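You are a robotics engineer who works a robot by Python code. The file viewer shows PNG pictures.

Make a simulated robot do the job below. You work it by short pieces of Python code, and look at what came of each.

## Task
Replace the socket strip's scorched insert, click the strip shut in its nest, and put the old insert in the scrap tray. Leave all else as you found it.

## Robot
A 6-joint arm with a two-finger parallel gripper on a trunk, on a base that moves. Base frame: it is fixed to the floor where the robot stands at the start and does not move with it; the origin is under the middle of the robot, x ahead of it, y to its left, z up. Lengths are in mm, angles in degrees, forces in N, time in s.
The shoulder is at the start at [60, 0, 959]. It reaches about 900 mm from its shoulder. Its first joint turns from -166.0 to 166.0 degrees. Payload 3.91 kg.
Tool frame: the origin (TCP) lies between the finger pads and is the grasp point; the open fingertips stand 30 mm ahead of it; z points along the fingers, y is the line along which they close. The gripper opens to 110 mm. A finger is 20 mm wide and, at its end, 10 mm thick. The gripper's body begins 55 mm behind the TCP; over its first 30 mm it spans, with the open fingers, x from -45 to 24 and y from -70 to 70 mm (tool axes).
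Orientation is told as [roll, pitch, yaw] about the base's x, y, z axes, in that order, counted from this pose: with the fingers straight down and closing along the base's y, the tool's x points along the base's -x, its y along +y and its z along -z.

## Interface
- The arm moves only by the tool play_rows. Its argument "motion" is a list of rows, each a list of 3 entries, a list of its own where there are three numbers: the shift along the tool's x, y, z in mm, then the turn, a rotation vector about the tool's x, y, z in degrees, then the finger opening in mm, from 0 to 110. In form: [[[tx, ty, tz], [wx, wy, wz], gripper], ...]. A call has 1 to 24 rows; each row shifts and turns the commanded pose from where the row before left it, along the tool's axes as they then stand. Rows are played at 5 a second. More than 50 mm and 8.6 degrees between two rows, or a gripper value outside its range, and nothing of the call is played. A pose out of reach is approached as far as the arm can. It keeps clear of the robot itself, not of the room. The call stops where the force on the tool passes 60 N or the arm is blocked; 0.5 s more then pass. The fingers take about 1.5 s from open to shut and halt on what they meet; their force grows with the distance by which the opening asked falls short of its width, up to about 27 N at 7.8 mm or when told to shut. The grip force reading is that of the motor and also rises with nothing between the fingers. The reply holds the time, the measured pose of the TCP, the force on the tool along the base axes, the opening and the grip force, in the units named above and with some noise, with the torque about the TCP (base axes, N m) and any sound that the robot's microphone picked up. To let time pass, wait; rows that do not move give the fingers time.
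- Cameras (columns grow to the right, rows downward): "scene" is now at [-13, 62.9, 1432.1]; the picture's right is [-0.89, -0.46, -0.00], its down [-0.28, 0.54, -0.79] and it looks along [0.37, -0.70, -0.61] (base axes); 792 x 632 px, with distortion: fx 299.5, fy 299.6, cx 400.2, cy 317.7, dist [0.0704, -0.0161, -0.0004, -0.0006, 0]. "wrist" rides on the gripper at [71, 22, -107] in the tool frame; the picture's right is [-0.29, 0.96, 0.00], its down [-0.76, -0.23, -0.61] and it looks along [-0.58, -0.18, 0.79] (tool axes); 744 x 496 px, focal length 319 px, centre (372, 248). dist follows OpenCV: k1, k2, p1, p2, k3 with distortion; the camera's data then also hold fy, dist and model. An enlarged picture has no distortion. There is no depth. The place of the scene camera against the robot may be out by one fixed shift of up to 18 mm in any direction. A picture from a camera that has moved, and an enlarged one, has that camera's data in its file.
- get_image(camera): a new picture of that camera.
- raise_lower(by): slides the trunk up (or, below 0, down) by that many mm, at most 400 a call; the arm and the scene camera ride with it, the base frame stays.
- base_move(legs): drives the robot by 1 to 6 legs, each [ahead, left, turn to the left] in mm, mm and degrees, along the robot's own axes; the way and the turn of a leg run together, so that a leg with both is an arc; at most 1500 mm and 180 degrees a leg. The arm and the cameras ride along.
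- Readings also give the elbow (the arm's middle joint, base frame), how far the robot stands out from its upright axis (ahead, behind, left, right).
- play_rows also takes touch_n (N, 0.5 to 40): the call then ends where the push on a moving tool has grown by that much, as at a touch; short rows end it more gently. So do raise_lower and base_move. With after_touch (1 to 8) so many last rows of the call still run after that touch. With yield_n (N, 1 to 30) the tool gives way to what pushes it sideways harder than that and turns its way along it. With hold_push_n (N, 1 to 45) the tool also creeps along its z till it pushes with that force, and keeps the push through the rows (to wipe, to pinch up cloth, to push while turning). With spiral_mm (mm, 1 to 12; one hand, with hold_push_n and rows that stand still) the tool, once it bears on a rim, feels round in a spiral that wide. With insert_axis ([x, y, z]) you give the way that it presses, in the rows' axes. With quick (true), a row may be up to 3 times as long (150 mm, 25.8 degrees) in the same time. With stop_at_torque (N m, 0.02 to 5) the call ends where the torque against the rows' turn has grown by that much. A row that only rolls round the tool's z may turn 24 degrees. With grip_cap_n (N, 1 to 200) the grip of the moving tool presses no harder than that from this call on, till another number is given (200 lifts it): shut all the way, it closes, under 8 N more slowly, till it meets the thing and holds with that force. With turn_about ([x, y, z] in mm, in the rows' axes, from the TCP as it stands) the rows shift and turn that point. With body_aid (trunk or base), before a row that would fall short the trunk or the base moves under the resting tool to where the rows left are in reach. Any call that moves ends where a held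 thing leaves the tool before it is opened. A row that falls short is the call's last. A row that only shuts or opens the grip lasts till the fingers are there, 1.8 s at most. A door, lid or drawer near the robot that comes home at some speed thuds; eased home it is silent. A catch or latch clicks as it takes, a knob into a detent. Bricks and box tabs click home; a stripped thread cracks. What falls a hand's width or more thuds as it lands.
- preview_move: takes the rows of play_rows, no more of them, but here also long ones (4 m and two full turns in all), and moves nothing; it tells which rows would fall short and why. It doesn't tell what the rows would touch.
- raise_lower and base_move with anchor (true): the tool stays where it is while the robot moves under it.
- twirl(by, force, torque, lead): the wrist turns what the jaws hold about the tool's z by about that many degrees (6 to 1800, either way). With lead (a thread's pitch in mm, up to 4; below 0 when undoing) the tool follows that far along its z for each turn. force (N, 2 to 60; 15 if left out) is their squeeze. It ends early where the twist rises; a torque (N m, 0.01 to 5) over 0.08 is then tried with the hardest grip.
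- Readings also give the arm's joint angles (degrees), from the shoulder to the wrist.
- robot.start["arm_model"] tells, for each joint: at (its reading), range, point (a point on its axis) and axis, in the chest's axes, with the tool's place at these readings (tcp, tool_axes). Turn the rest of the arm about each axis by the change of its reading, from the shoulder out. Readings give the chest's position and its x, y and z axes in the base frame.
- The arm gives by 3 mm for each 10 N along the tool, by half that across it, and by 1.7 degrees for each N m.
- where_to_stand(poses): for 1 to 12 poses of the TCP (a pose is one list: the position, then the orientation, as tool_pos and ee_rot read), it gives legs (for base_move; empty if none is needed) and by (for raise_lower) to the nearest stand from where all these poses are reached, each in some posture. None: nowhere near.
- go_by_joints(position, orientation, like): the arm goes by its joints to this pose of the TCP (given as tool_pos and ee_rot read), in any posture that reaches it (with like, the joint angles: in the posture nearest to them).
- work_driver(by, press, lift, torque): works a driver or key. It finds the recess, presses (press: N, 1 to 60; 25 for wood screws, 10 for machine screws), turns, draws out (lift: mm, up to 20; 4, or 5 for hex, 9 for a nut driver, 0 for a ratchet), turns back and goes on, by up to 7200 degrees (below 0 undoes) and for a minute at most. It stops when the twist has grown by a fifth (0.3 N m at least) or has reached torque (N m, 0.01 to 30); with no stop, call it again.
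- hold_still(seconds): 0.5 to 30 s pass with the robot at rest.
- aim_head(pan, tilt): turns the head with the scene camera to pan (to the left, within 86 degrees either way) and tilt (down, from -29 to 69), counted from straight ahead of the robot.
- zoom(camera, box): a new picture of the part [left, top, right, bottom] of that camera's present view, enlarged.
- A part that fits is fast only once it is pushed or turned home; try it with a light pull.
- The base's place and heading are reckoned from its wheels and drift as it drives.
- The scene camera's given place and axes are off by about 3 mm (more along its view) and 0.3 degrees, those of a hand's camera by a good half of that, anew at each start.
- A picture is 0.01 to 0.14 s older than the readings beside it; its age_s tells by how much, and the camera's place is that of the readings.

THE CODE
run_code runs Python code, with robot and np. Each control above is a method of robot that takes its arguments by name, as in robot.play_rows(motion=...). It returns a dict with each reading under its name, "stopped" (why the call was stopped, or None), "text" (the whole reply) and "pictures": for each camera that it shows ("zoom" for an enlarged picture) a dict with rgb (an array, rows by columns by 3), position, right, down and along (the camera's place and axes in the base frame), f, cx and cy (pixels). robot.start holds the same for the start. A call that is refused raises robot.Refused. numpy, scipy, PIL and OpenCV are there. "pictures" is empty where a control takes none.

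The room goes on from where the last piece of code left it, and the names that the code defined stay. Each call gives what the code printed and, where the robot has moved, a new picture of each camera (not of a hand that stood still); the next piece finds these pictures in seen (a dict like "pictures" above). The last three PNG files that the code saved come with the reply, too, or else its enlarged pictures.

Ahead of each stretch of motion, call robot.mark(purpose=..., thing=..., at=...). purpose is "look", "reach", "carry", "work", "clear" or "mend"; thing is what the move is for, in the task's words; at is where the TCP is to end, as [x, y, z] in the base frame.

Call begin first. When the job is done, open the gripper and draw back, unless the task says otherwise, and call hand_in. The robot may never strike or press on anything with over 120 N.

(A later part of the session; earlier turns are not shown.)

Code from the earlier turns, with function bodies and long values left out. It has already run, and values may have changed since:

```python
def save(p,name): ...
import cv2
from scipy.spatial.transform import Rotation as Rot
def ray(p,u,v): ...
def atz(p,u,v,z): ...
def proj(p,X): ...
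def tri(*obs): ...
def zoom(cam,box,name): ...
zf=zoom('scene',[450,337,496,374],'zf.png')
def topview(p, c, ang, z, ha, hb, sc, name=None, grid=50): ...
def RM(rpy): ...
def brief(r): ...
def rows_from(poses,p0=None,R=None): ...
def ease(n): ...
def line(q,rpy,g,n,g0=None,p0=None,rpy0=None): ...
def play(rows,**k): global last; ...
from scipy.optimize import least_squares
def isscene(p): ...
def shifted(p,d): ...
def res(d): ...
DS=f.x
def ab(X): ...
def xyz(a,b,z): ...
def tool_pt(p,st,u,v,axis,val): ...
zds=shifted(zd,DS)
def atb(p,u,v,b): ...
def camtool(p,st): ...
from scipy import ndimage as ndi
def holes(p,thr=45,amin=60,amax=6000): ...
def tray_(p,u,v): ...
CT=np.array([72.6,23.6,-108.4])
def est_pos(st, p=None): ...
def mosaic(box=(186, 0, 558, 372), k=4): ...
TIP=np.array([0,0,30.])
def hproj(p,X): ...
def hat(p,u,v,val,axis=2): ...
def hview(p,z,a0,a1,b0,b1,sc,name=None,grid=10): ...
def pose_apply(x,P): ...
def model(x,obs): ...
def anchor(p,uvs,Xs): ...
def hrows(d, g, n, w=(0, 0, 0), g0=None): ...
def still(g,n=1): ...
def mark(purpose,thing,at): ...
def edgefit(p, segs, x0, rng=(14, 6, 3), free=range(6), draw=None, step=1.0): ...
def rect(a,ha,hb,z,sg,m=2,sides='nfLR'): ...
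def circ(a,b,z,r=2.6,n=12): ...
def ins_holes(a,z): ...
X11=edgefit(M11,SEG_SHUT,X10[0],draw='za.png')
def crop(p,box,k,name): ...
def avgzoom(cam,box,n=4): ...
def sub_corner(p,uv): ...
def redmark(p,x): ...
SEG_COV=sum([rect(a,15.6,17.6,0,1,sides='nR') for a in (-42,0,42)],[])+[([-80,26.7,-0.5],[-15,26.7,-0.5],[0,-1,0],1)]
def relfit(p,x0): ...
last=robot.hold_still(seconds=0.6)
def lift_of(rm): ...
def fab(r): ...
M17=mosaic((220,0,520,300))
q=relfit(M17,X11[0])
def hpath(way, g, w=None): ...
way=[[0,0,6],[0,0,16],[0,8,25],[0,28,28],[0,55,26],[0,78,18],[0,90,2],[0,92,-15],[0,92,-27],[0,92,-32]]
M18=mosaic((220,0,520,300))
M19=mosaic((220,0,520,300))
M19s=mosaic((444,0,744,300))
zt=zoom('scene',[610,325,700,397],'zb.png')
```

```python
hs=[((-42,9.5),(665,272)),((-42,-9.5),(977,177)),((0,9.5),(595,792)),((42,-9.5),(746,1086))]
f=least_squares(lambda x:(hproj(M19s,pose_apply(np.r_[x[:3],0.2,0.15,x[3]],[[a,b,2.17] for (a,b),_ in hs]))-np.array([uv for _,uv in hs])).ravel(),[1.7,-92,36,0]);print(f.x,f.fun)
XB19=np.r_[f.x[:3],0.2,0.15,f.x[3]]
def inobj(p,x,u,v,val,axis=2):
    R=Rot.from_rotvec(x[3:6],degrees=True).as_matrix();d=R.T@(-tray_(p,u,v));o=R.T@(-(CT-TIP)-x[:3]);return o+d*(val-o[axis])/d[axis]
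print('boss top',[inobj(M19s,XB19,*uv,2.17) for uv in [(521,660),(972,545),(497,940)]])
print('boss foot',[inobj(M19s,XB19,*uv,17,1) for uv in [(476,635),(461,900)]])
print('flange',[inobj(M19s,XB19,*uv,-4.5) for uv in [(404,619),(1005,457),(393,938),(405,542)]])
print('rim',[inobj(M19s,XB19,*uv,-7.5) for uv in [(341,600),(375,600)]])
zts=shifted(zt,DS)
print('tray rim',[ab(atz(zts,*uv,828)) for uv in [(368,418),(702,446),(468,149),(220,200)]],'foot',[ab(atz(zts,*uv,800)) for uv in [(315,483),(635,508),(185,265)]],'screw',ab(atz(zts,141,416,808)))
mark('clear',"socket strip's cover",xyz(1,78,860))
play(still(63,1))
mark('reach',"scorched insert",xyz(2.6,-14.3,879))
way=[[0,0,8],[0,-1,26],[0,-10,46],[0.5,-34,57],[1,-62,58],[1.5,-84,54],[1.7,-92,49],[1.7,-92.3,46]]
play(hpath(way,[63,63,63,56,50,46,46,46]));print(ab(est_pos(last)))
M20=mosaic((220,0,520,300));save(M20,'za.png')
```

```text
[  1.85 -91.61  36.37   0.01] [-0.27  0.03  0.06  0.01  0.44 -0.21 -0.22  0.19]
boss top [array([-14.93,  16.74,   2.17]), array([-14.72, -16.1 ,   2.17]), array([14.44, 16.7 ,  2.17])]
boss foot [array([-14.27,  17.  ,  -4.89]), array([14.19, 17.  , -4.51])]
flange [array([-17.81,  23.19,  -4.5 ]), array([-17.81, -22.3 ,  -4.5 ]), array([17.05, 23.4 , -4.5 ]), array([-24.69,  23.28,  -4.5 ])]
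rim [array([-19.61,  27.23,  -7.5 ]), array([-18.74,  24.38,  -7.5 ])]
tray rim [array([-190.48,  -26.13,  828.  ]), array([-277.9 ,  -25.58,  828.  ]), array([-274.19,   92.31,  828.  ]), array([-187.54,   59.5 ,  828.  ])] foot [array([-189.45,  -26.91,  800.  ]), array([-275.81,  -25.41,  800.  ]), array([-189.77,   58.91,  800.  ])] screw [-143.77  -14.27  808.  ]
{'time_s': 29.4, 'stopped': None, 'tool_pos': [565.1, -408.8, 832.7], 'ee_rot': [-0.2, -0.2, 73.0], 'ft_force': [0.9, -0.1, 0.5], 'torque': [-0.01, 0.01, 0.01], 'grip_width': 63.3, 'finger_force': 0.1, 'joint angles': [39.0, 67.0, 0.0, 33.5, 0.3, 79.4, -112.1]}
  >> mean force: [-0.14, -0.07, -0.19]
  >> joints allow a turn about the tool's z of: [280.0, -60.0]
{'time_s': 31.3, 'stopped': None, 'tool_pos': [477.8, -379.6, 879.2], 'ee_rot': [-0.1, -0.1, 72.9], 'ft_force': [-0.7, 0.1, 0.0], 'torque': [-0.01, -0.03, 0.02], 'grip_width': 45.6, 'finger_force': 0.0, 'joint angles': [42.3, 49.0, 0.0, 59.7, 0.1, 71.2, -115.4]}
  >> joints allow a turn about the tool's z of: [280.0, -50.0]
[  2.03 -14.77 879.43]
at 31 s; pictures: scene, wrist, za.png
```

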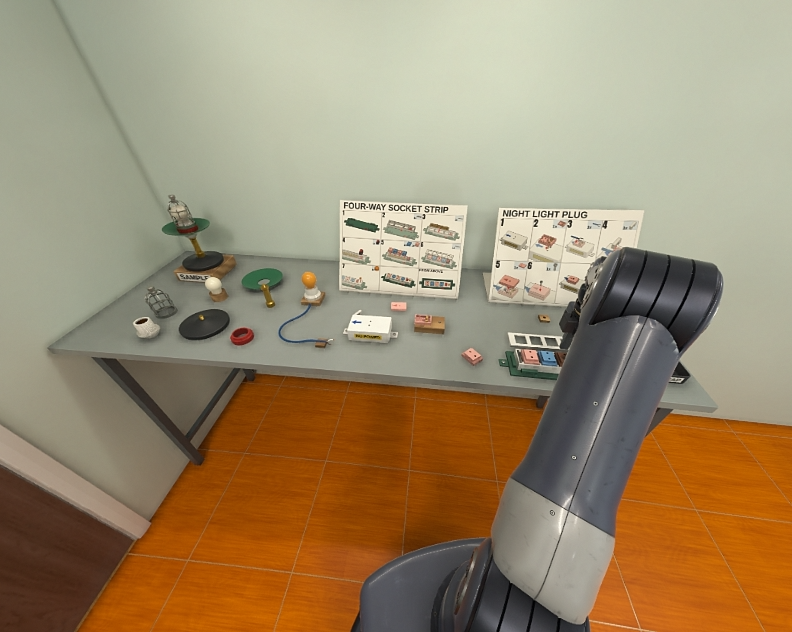

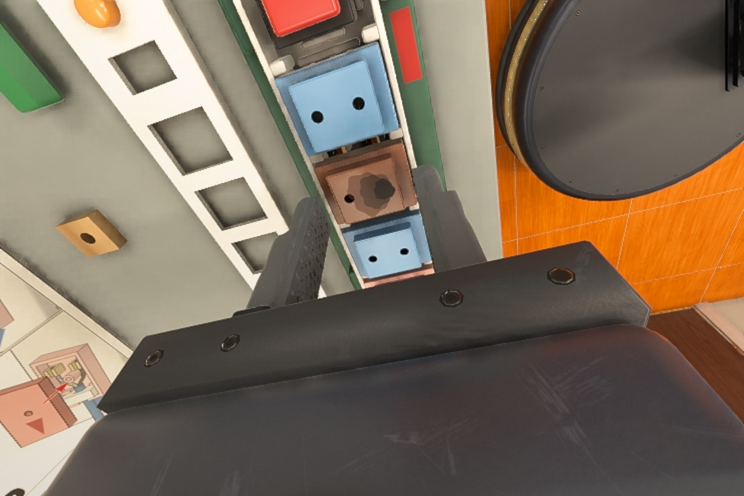

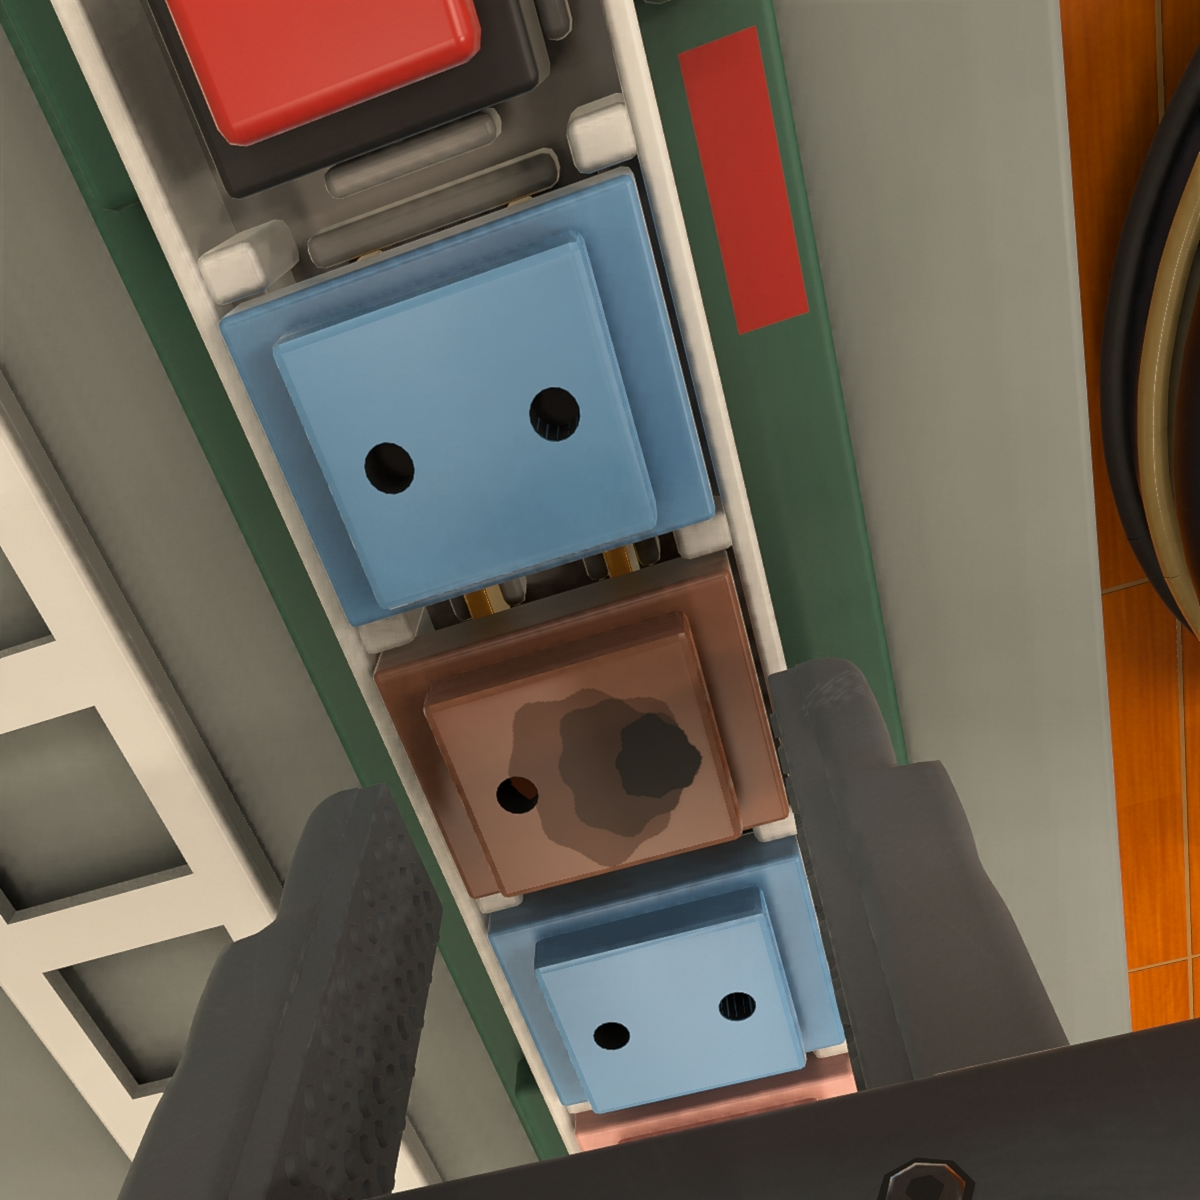

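```python
def findhole(p,uv,R=45):
    im=np.asarray(p['rgb']).astype(np.float32).max(2);u,v=int(round(uv[0])),int(round(uv[1]))
    l,t=max(0,u-R),max(0,v-R);sub=cv2.GaussianBlur(im[t:v+R,l:u+R],(0,0),1.0)
    m=ndi.binary_fill_holes(ndi.binary_closing(sub<0.55*np.percentile(sub,70),iterations=3));L,n=ndi.label(m)
    i=1+np.argmax([(L==k).sum() for k in range(1,n+1)]);pts_=np.argwhere(L==i)[:,::-1].astype(np.int32)
    M=cv2.moments(cv2.convexHull(pts_));return np.array([M['m10']/M['m00']+l,M['m01']/M['m00']+t])
def holefit(p,x0,H,free=(0,1,2,5),z=2.17):
    x=np.array(x0,float);P=[[a,b,z] for a,b in H];free=list(free)
    uv=np.array([findhole(p,findhole(p,q)) for q in hproj(p,pose_apply(x,P))])
    def rs(y):
        xx=x.copy();xx[free]=y;return (hproj(p,pose_apply(xx,P))-uv).ravel()
    f=least_squares(rs,x[free]);x[free]=f.x;return x,np.round(f.fun,1)
H5=[(-42,9.5),(-42,-9.5),(0,9.5),(42,9.5),(42,-9.5)]
X20,e=holefit(M20,[0.3,1,-10,0.15,0.1,0],H5);print(X20,e)
print(holefit(M20,X20,H5,free=range(6)));print(redmark(M20,X20))
mark('reach',"scorched insert",xyz(2.6,-13.6,866))
d=np.array([X20[0],X20[1]-0.2,X20[2]+2.17-5.0]);print(d)
assert np.abs(d[:2]).max()<2.5 and -15<d[2]<-11
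play(hrows(d,46,3)+still(22,2))
M21=mosaic((220,0,520,300));save(M21,'za.png')
X21=holefit(M21,X20-np.r_[d,0,0,0],H5);print(X21,ab(est_pos(last)))
```

```text
[ 0.13  1.21 -9.56  0.15  0.1  -0.03] [ 0.1  0.  -0.   0.1 -0.2 -0.5  0.1  0.2  0.   0.1]
(array([ 0.05,  1.18, -9.35,  0.21,  0.29,  0.  ]), array([-0.1,  0.1,  0.2,  0.1, -0.2, -0.3,  0.1,  0.2,  0.1, -0. ]))
(array([-52.77, -35.99]), array([29.98,  9.04]))
[  0.13   1.01 -12.39]
{'time_s': 32.9, 'stopped': None, 'tool_pos': [479.2, -379.6, 866.3], 'ee_rot': [0.1, -0.1, 73.0], 'ft_force': [-1.5, 0.3, 0.9], 'torque': [0.03, 0.08, -0.02], 'grip_width': 32.8, 'finger_force': 27.0, 'joint angles': [42.2, 50.1, 0.0, 60.0, 0.1, 70.1, -115.2]}
  >> mean force: [-0.21, 0.46, 1.26]
  >> joints allow a turn about the tool's z of: [280.0, -50.0]
(array([-0.63, -0.85,  3.79,  0.15,  0.1 , -0.96]), array([ -1.2,   0.4,  -1.4,  -3. ,   7.3,   0.8,   9.8,   1.3, -14.2,
         1.6])) [  2.57 -13.3  866.29]
at 33 s; pictures: scene, wrist, za.png
```

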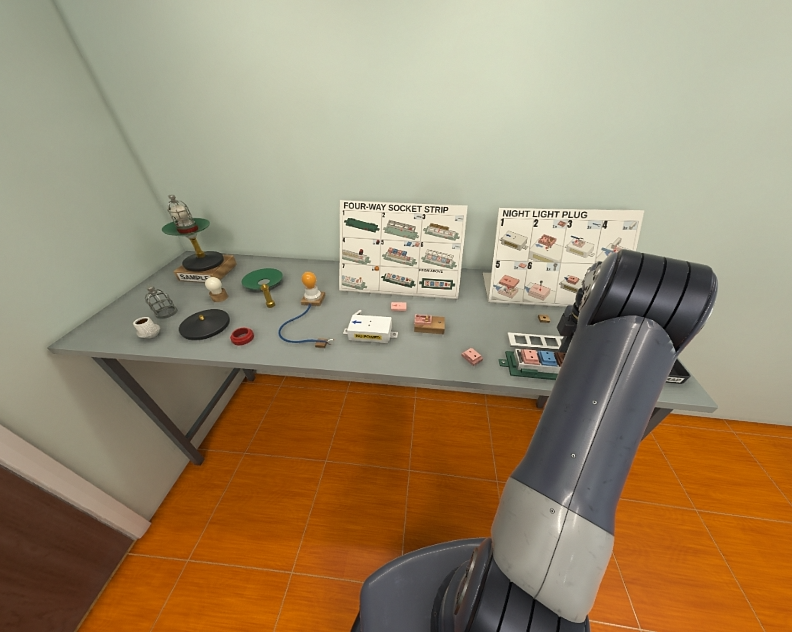

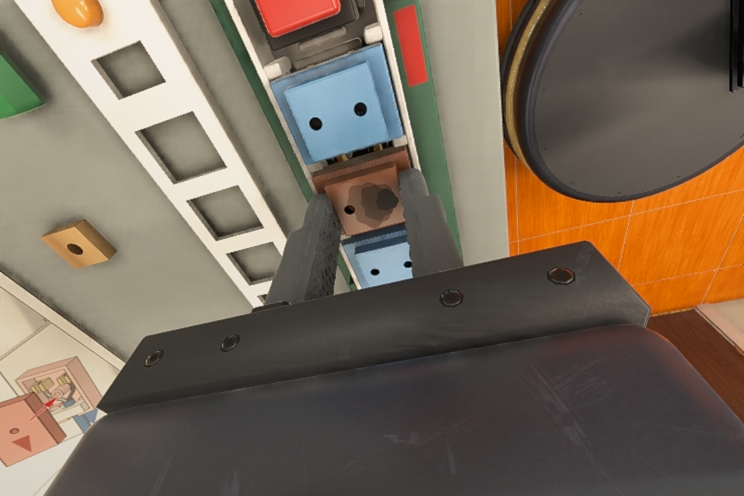

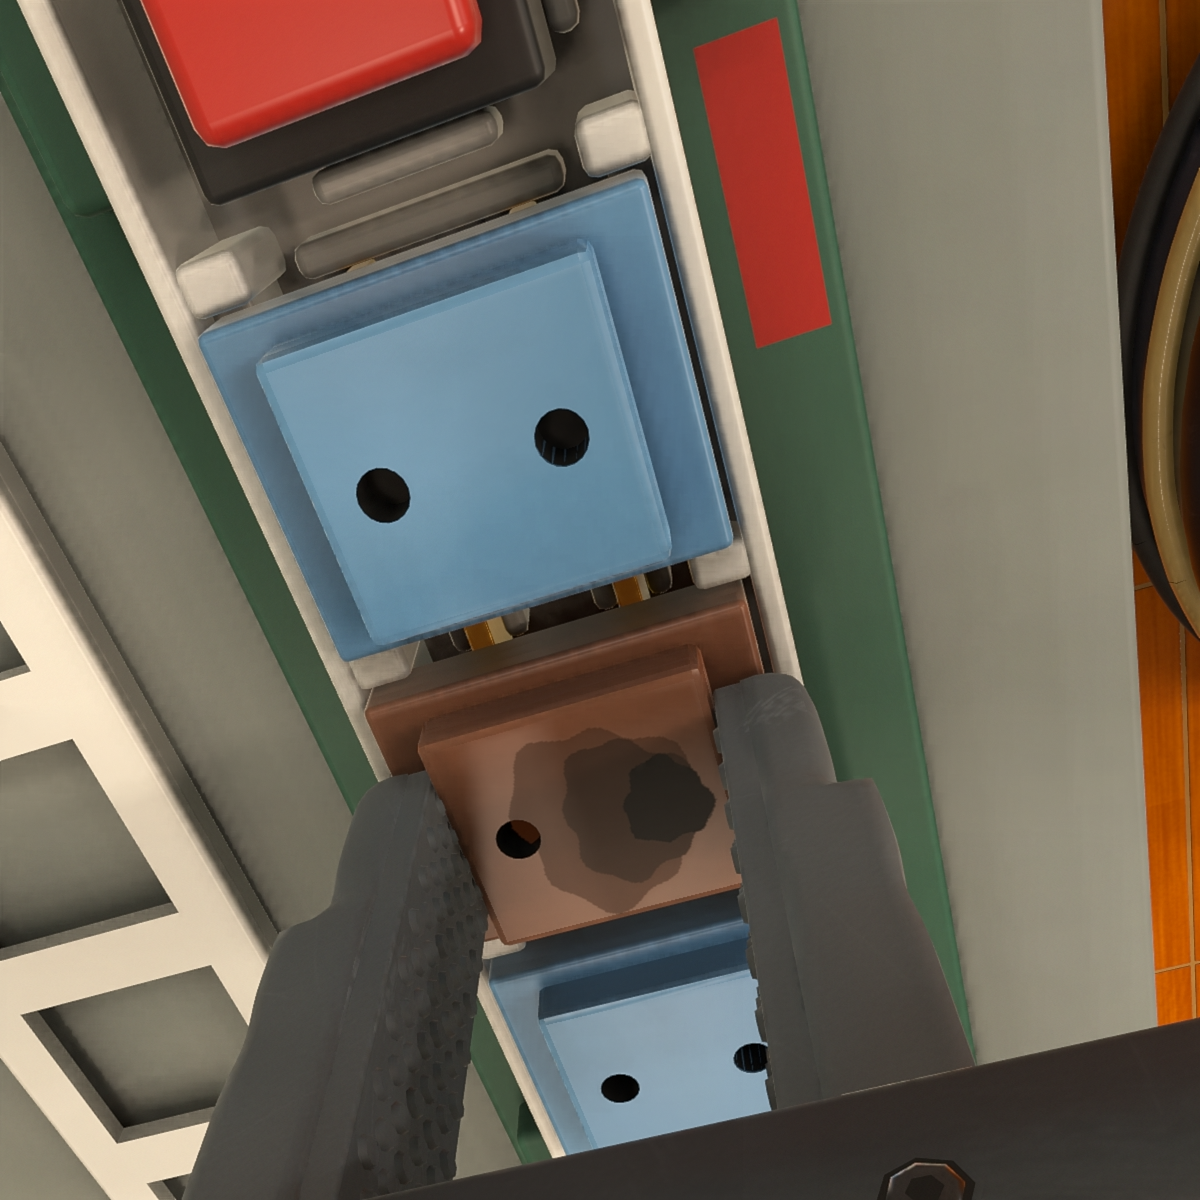

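```python
H4=[(-42,9.5),(-42,-9.5),(42,9.5)]
X21=holefit(M21,X20-np.r_[d,0,0,0],H4);print(X21)
mark('carry',"scorched insert",xyz(-230,22,848))
play(hpath([[0,0,3],[0,0,9],[0,0,18],[0,0,28]],22));print(ab(est_pos(last)))
M22=mosaic((220,0,520,300));save(M22,'za.png')
pc=est_pos(last);Rc=RM([0.1,-0.1,73])
for tilt in (6,8,10,12,14,16):
    tip=xyz(-230,22,825);rad=tip-np.array([60,0,0]);rad[2]=0;rad/=np.linalg.norm(rad)
    Q=Rot.from_rotvec(np.cross(rad,[0,0,1])*tilt,degrees=True).as_matrix()@Rc
    q=tip-Q[:,2]*30
    print(tilt,Q[:,2],robot.preview_move(motion=rows_from([(q+[0,0,40],Q,22),(q-[0,0,8],Q,22)],p0=pc,R=Rc))['text'])
```

```text
(array([-0.25, -0.07,  2.81,  0.15,  0.1 , -0.02]), array([ 0.2, -0.2, -0.2,  0.1,  0. ,  0.1]))
{'time_s': 34.1, 'stopped': None, 'tool_pos': [478.8, -379.6, 894.9], 'ee_rot': [0.0, -0.1, 73.0], 'ft_force': [-0.1, -0.9, -0.6], 'torque': [0.0, 0.03, -0.01], 'grip_width': 32.8, 'finger_force': 26.9, 'joint angles': [42.2, 48.0, 0.0, 58.4, 0.1, 73.6, -115.2]}
  >> joints allow a turn about the tool's z of: [280.0, -50.0]
[  2.4  -13.94 894.91]
6 [ 0.05 -0.09 -0.99] would fall short: row 1, 2 (row 1: joint 3 at its end (1 is at the shoulder); short by 21.0 mm and 0.0 degrees; the last pose is in reach with the trunk moved by 50.0 mm; with body_aid the robot looks for a place from which the rows are in reach)
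8 [ 0.07 -0.12 -0.99] would fall short: row 1 (row 1: joint 3 at its end (1 is at the shoulder); short by 10.0 mm and 0.0 degrees; another posture of the arm reaches the last pose; with body_aid the robot looks for a place from which the rows are in reach)
10 [ 0.09 -0.14 -0.99] every row is in reach
12 [ 0.11 -0.17 -0.98] every row is in reach
14 [ 0.13 -0.2  -0.97] every row is in reach
16 [ 0.15 -0.23 -0.96] every row is in reach
at 34 s; pictures: scene, wrist, za.png
```

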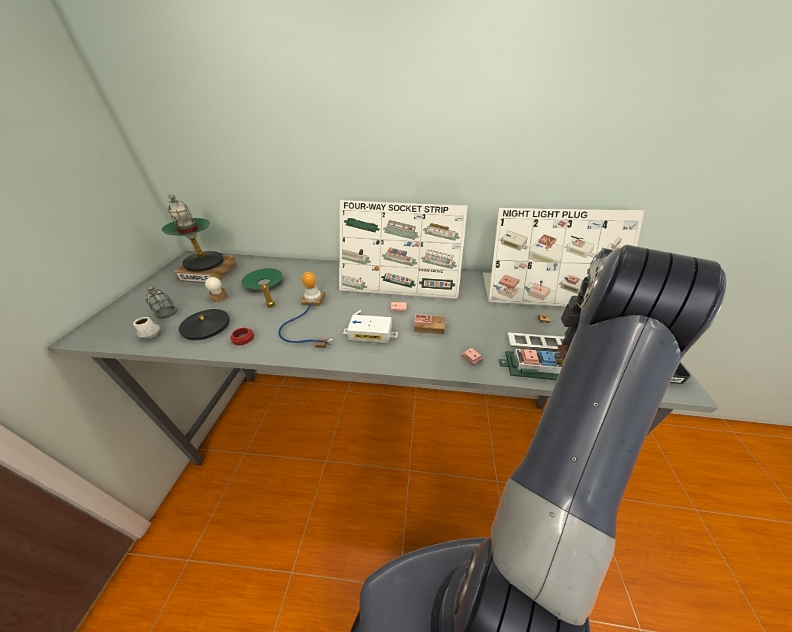

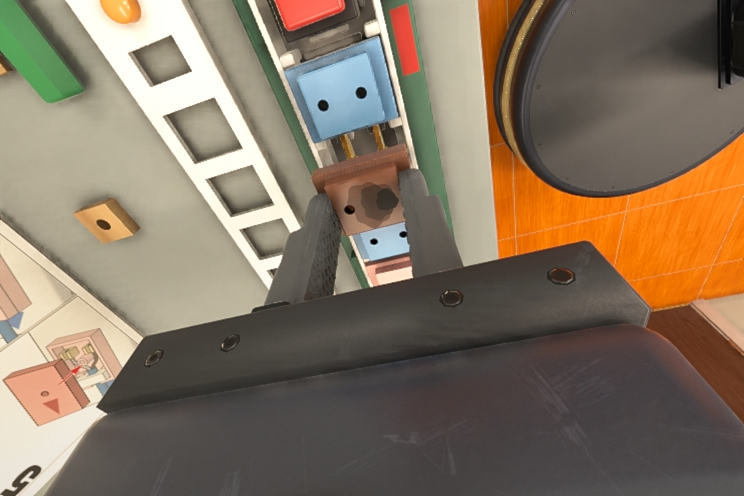

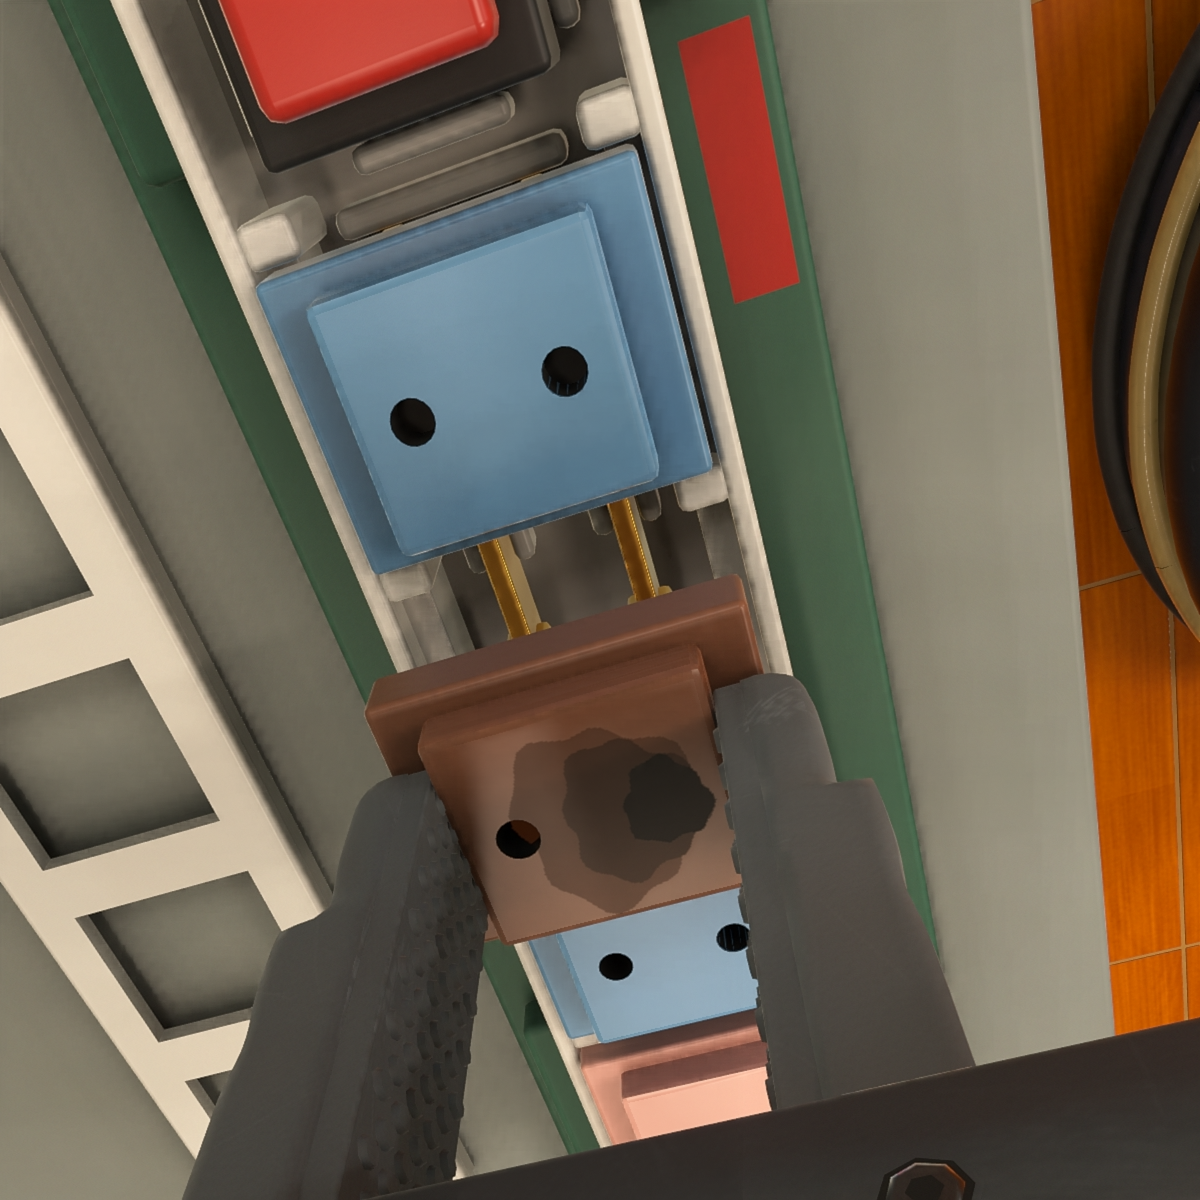

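```python
print([hat(M22,*uv,-18.3,0) for uv in [(450,657),(650,599),(450,688),(650,628)]])
mark('carry',"old insert",xyz(168,66,842))
way=[[8,2,7],[34,12,10],[72,30,10],[112,50,8],[146,68,2],[163,78,-14],[166,80,-34],[166,80,-47]]
play(hpath(way,22));print(ab(est_pos(last)))
play([[[0,0,2],[0,0,0],22]]*7,touch_n=2.5);POLD=est_pos(last);print(ab(POLD))
zt=zoom('scene',[450,315,530,379],'zb.png')
zfs=shifted(zf,DS)
for z_ in (816,818): print([ab(atz(zfs,*uv,z_)) for uv in [(348,251),(432,321)]])
print('ref holes',[ab(atz(zds,*uv,841.1)) for uv in [(438.5,220),(459.5,290.5)]])
```

```text
[array([-18.3 ,  13.14, -11.08]), array([-18.3 , -12.34, -10.69]), array([-18.3 ,  12.12,  -1.33]), array([-18.3 , -12.1 ,  -1.82])]
{'time_s': 36.1, 'stopped': None, 'tool_pos': [605.3, -243.4, 846.8], 'ee_rot': [0.1, -0.1, 73.0], 'ft_force': [-0.9, 0.1, 0.1], 'torque': [-0.04, 0.0, 0.0], 'grip_width': 32.8, 'finger_force': 27.2, 'joint angles': [24.1, 56.2, 0.0, 51.8, 0.1, 72.0, -97.1]}
  >> joints allow a turn about the tool's z of: [270.0, -70.0]
[169.67  67.06 847.44]
{'time_s': 37.6, 'stopped': "stopped in row 5: the force on the tool changed by as much as was asked; the commanded pose now lies on the row's line, as far along as the tool got", 'tool_pos': [604.6, -244.6, 840.7], 'ee_rot': [0.1, -0.1, 73.0], 'ft_force': [0.4, -1.0, 0.3], 'torque': [0.01, 0.03, 0.02], 'grip_width': 32.8, 'finger_force': 26.6, 'joint angles': [24.2, 56.6, 0.0, 52.3, 0.1, 71.1, -97.2]}
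  >> joints allow a turn about the tool's z of: [270.0, -70.0]
  >> stopped in row 5: the force on the tool changed by as much as was asked; the commanded pose now lies on the row's line, as far along as the tool got
[168.48  66.59 841.04]
[array([238.19,   1.7 , 816.  ]), array([225.45, -12.53, 816.  ])]
[array([238.59,  -0.26, 818.  ]), array([225.9 , -14.44, 818.  ])]
ref holes [array([ 87.74,  -3.61, 841.1 ]), array([ 87.53, -22.78, 841.1 ])]
at 38 s; pictures: scene, wrist, zb.png
```

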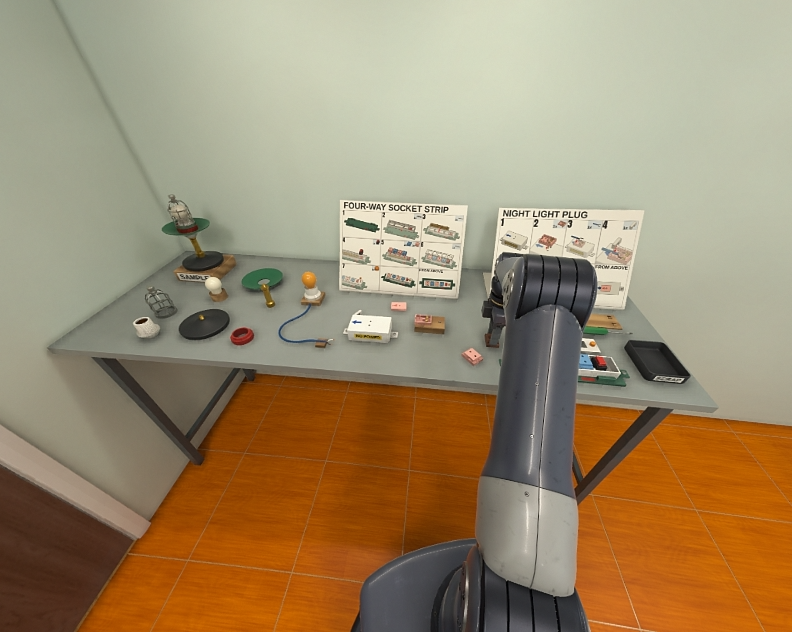

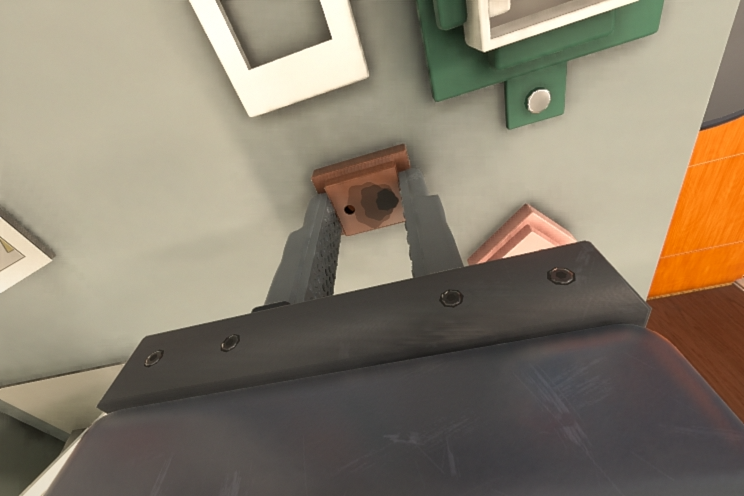

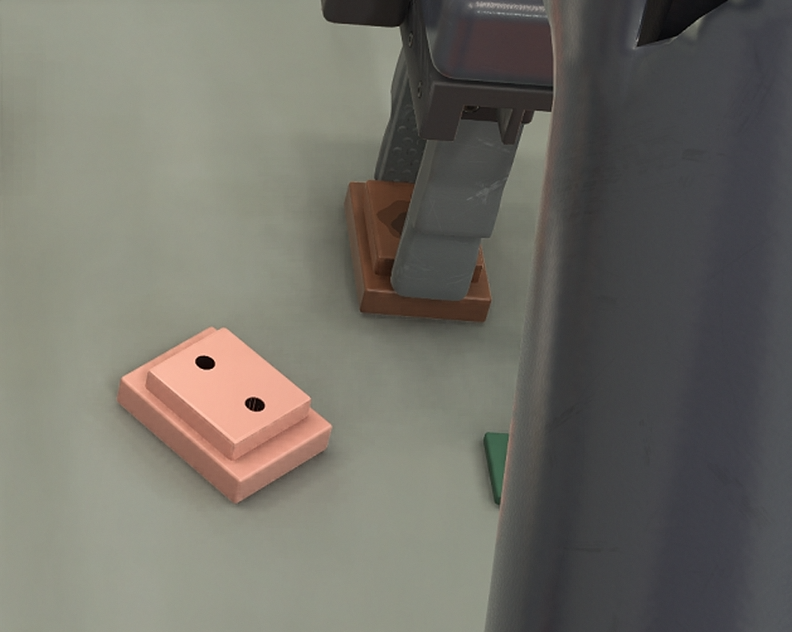

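```python
mark('clear',"old insert",xyz(168.5,66.6,856))
play(still(46,1))
mark('reach',"new insert",xyz(230.6,-6.6,841))
p0=xyz(168.8,66.6,841);way=[(168.8,66.6,848,73),(170,65,860,74),(178,56,867,81),(192,39,869,89.4),(208,20,868,97.8),(222,3.5,864,106.2),(229,-5,858,112.6),(230.6,-6.6,854,114.8)]
play(rows_from([(xyz(a,b,z),RM([0,0,y]),46) for a,b,z,y in way],p0=p0,R=RM([0,0,73])));print(ab(est_pos(last)))
M23=mosaic((250,100,490,290));save(M23,'za.png')
H2=[(0,9.5),(0,-9.5)]
X23=holefit(M23,[0,0,-8,0.15,0.1,0],H2,z=0);print(X23)
```

```text
{'time_s': 38.2, 'stopped': None, 'tool_pos': [604.6, -244.6, 840.9], 'ee_rot': [0.1, -0.1, 73.0], 'ft_force': [0.0, 0.4, -0.6], 'torque': [0.01, -0.02, -0.01], 'grip_width': 45.8, 'finger_force': 0.0, 'joint angles': [24.2, 56.6, 0.0, 52.3, 0.1, 71.2, -97.2]}
  >> mean force: [0.15, -0.11, -0.27]
  >> joints allow a turn about the tool's z of: [270.0, -70.0]
{'time_s': 40.1, 'stopped': None, 'tool_pos': [551.7, -161.7, 853.8], 'ee_rot': [-0.3, -0.2, 115.1], 'ft_force': [-0.1, 1.0, 0.0], 'torque': [0.01, -0.02, 0.01], 'grip_width': 45.8, 'finger_force': 0.1, 'joint angles': [18.5, 44.3, 0.0, 73.0, 0.3, 62.6, -133.7]}
  >> joints allow a turn about the tool's z of: [300.0, -40.0]
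[231.59  -6.78 853.88]
(array([-1.99, -0.41, -8.19,  0.15,  0.1 ,  1.01]), array([ 0.,  0.,  0., -0.]))
at 40 s; pictures: scene, wrist, za.png
```

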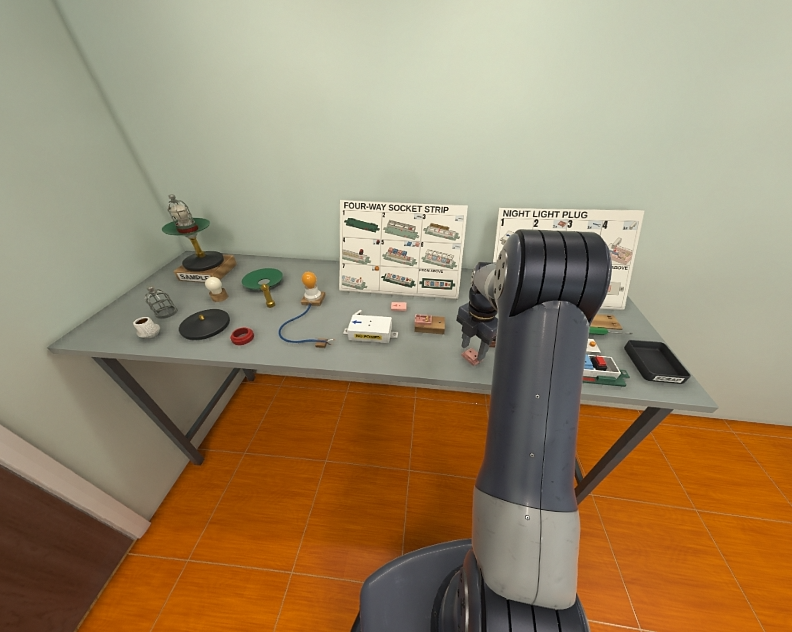

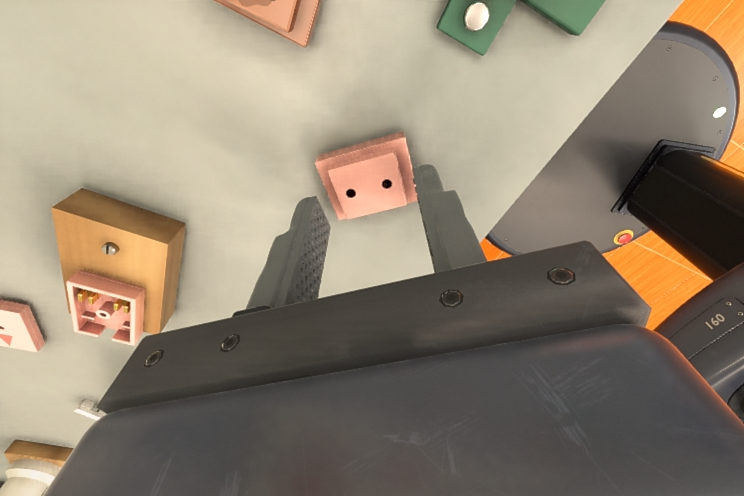

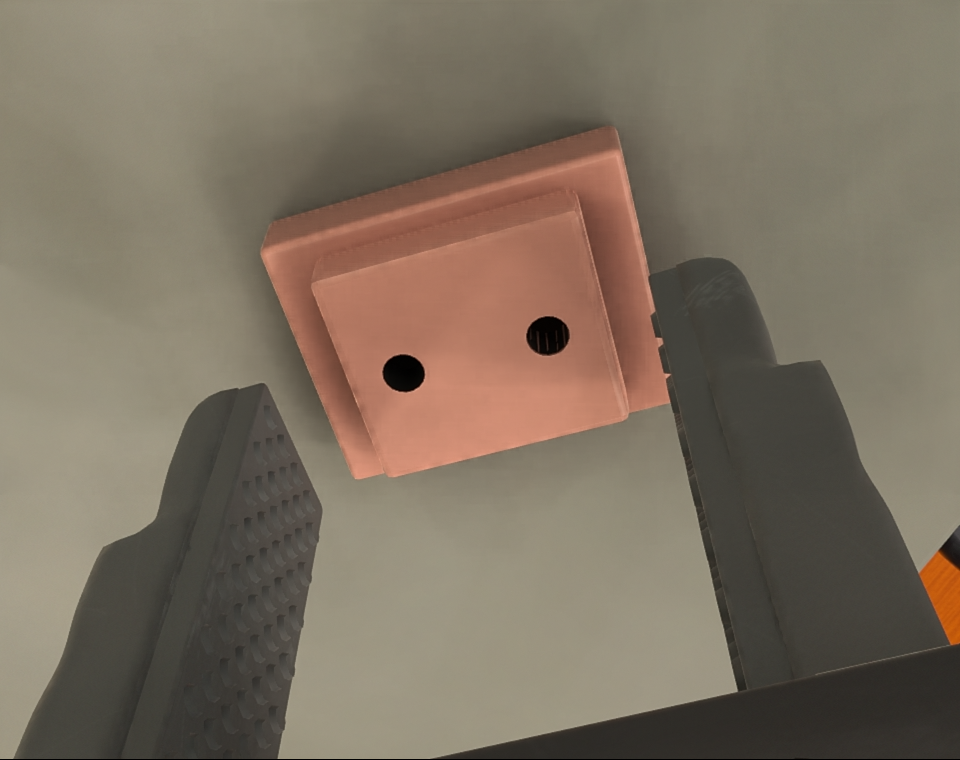

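```python
play(hrows([-2.0,-0.4,-13.0],46,3,w=(0,0,0.9))+still(22,2))
M24=mosaic((250,100,490,290));X24=holefit(M24,[0,0,5,0.15,0.1,0],H2,z=0);print(X24,ab(est_pos(last)))
assert 32<last['grip_width']<34
p0=est_pos(last);y0=last['ee_rot'][2];a0,b0,z0=ab(p0)
mark('carry',"new insert",xyz(2.4,-14,866.3))
way=[(a0,b0,z0+7,y0),(a0-3,b0,z0+28,y0-1),(212,-8,890,106),(178,-9,902,98.5),(134,-11,905,91),(88,-12,905,83.5),(45,-13,903,77),(15,-14,899,73.5),(3.5,-14,893,73),(2.4,-14,886,73),(2.4,-14,881,73)]
play(rows_from([(xyz(a,b,z),RM([0,0,y]),22) for a,b,z,y in way],p0=p0,R=RM([0,0,y0])));print(ab(est_pos(last)))
M25=mosaic((220,0,520,300));save(M25,'za.png')
X25i=holefit(M25,X24[0],H2,z=0);X25=holefit(M25,[0,0.5,-12,0.15,0.1,0],H4);print(X25i,X25)
```

```text
{'time_s': 41.9, 'stopped': None, 'tool_pos': [552.5, -163.7, 841.3], 'ee_rot': [-0.2, -0.3, 113.9], 'ft_force': [0.2, 0.4, 0.6], 'torque': [-0.01, 0.02, 0.02], 'grip_width': 32.9, 'finger_force': 26.6, 'joint angles': [18.6, 45.5, 0.0, 73.3, 0.3, 61.2, -132.7]}
  >> mean force: [-0.34, -0.4, -0.39]
  >> joints allow a turn about the tool's z of: [300.0, -40.0]
(array([-1.07,  0.08,  5.42,  0.15,  0.1 ,  0.07]), array([0., 0., 0., 0.])) [229.91  -6.1  841.53]
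{'time_s': 44.4, 'stopped': None, 'tool_pos': [478.8, -383.0, 880.7], 'ee_rot': [0.0, -0.2, 73.2], 'ft_force': [0.6, -0.2, -0.2], 'torque': [0.0, 0.0, -0.01], 'grip_width': 32.9, 'finger_force': 26.9, 'joint angles': [42.5, 49.3, 0.0, 58.7, 0.2, 72.0, -115.8]}
  >> joints allow a turn about the tool's z of: [280.0, -50.0]
[ -0.59 -13.16 880.72]
(array([-0.99,  0.12,  5.25,  0.15,  0.1 , -0.02]), array([-0.,  0., -0.,  0.])) (array([  2.51,  -0.76, -11.71,   0.15,   0.1 ,   0.18]), array([ 0.3, -0.1, -0.3,  0.1,  0. ,  0.1]))
at 44 s; pictures: scene, wrist, za.png
```

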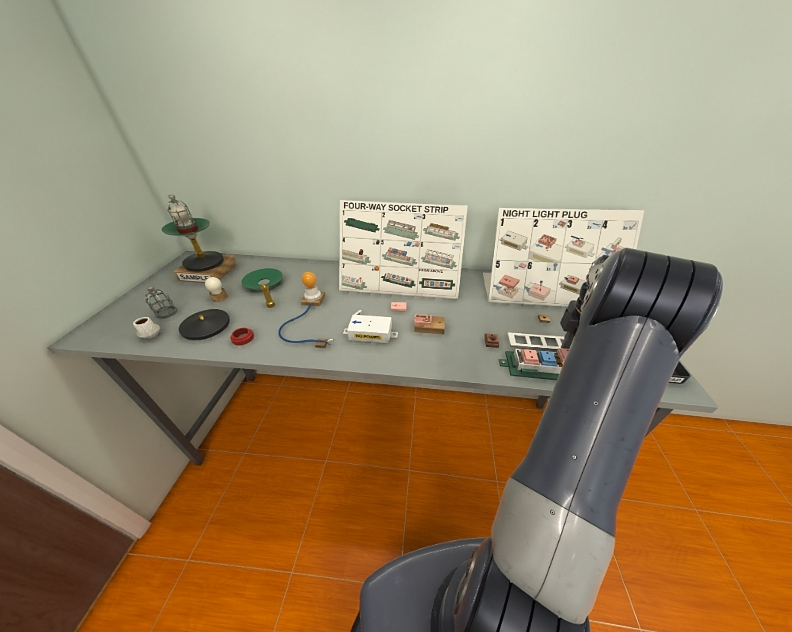

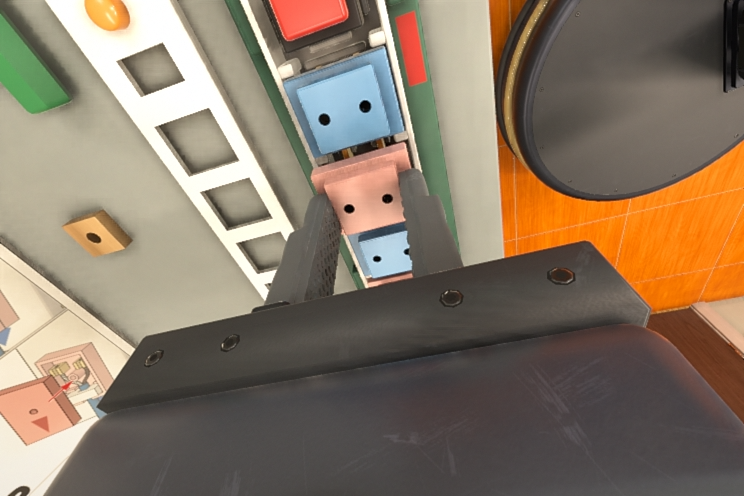

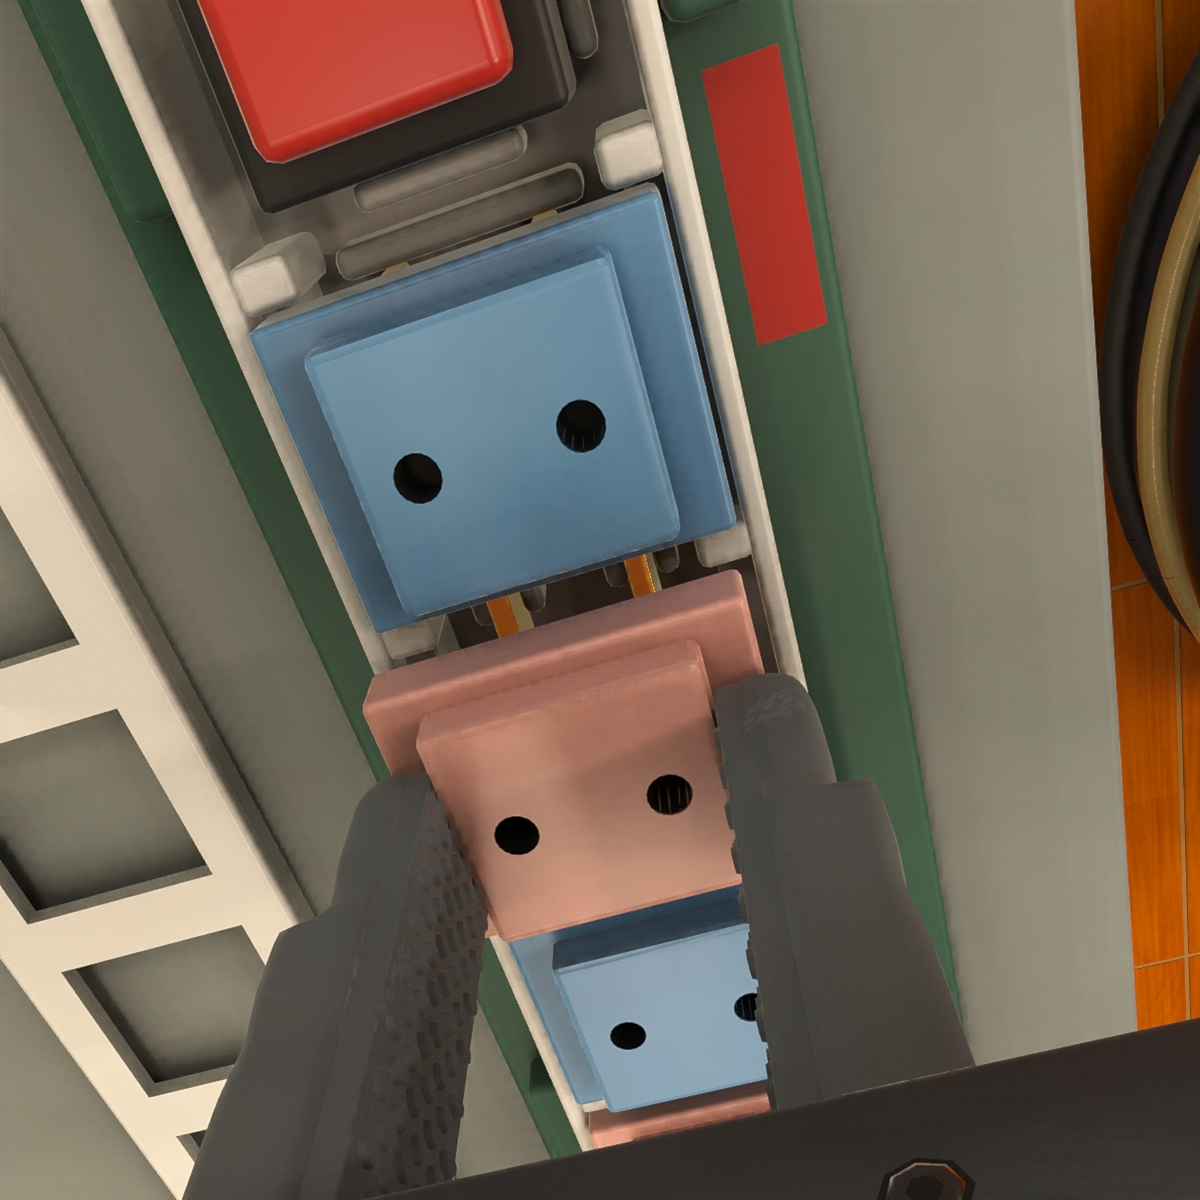

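```python
play(hrows([3.5,-1.4,-6],22,2,w=(0,0,0.2)))
M26=mosaic((220,0,520,300))
X26i=holefit(M26,X24[0],H2,z=0);X26=holefit(M26,[-1,0.6,-5.7,0.15,0.1,0],H4);print(X26i,X26)
print('rim inner',[inobj(M25,X25[0],*uv,-7.5) for uv in [(700,330),(764,590)]],'outer',[inobj(M25,X25[0],*uv,-8) for uv in [(727,330),(222,330)]])
e=X26[0][:2]-[0,0.55]-X26i[0][:2];print(e)
if np.abs(e).max()<1.2:
    play([[[float(-e[0]),float(-e[1]),1],[0,0,0],22]]+[[[0,0,2],[0,0,0],22]]*7,touch_n=5)
    M27=mosaic((220,0,520,300));save(M27,'za.png')
    X27i=holefit(M27,X24[0],H2,z=0);X27=holefit(M27,[-1,0.6,3,0.15,0.1,0],H4);print(X27i,X27,ab(est_pos(last)))
```

```text
{'time_s': 45.4, 'stopped': None, 'tool_pos': [479.7, -378.6, 874.4], 'ee_rot': [0.0, -0.3, 73.2], 'ft_force': [0.0, 0.1, -0.5], 'torque': [-0.01, 0.01, 0.0], 'grip_width': 32.9, 'finger_force': 27.0, 'joint angles': [42.2, 49.3, 0.0, 59.8, 0.3, 70.9, -115.5]}
  >> joints allow a turn about the tool's z of: [280.0, -50.0]
(array([-0.95,  0.15,  5.17,  0.15,  0.1 , -0.03]), array([-0., -0.,  0.,  0.])) (array([-0.94,  0.79, -5.62,  0.15,  0.1 ,  0.19]), array([ 0.3, -0.2, -0.3,  0.1,  0. ,  0.1]))
rim inner [array([-45.51, -24.41,  -7.5 ]), array([-14.71, -24.88,  -7.5 ])] outer [array([-44.55, -27.3 ,  -8.  ]), array([-60.77,  26.62,  -8.  ])]
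[0.01 0.09]
{'time_s': 46.7, 'stopped': "stopped in row 4: the force on the tool changed by as much as was asked; the commanded pose now lies on the row's line, as far along as the tool got", 'tool_pos': [477.9, -376.3, 873.1], 'ee_rot': [0.0, -0.3, 73.2], 'ft_force': [0.3, 0.4, 0.4], 'torque': [-0.02, 0.0, 0.01], 'grip_width': 32.9, 'finger_force': 27.6, 'joint angles': [42.2, 49.3, 0.0, 60.2, 0.3, 70.6, -115.5]}
  >> joints allow a turn about the tool's z of: [280.0, -50.0]
  >> stopped in row 4: the force on the tool changed by as much as was asked; the commanded pose now lies on the row's line, as far along as the tool got
(array([-0.95,  0.14,  5.18,  0.15,  0.1 , -0.02]), array([0., 0., 0., 0.])) (array([-1.41,  1.55, -3.99,  0.15,  0.1 ,  0.19]), array([ 0.3, -0.1, -0.3,  0. ,  0. ,  0.1])) [  4.53 -15.37 873.29]
at 47 s; pictures: scene, wrist, za.png
```

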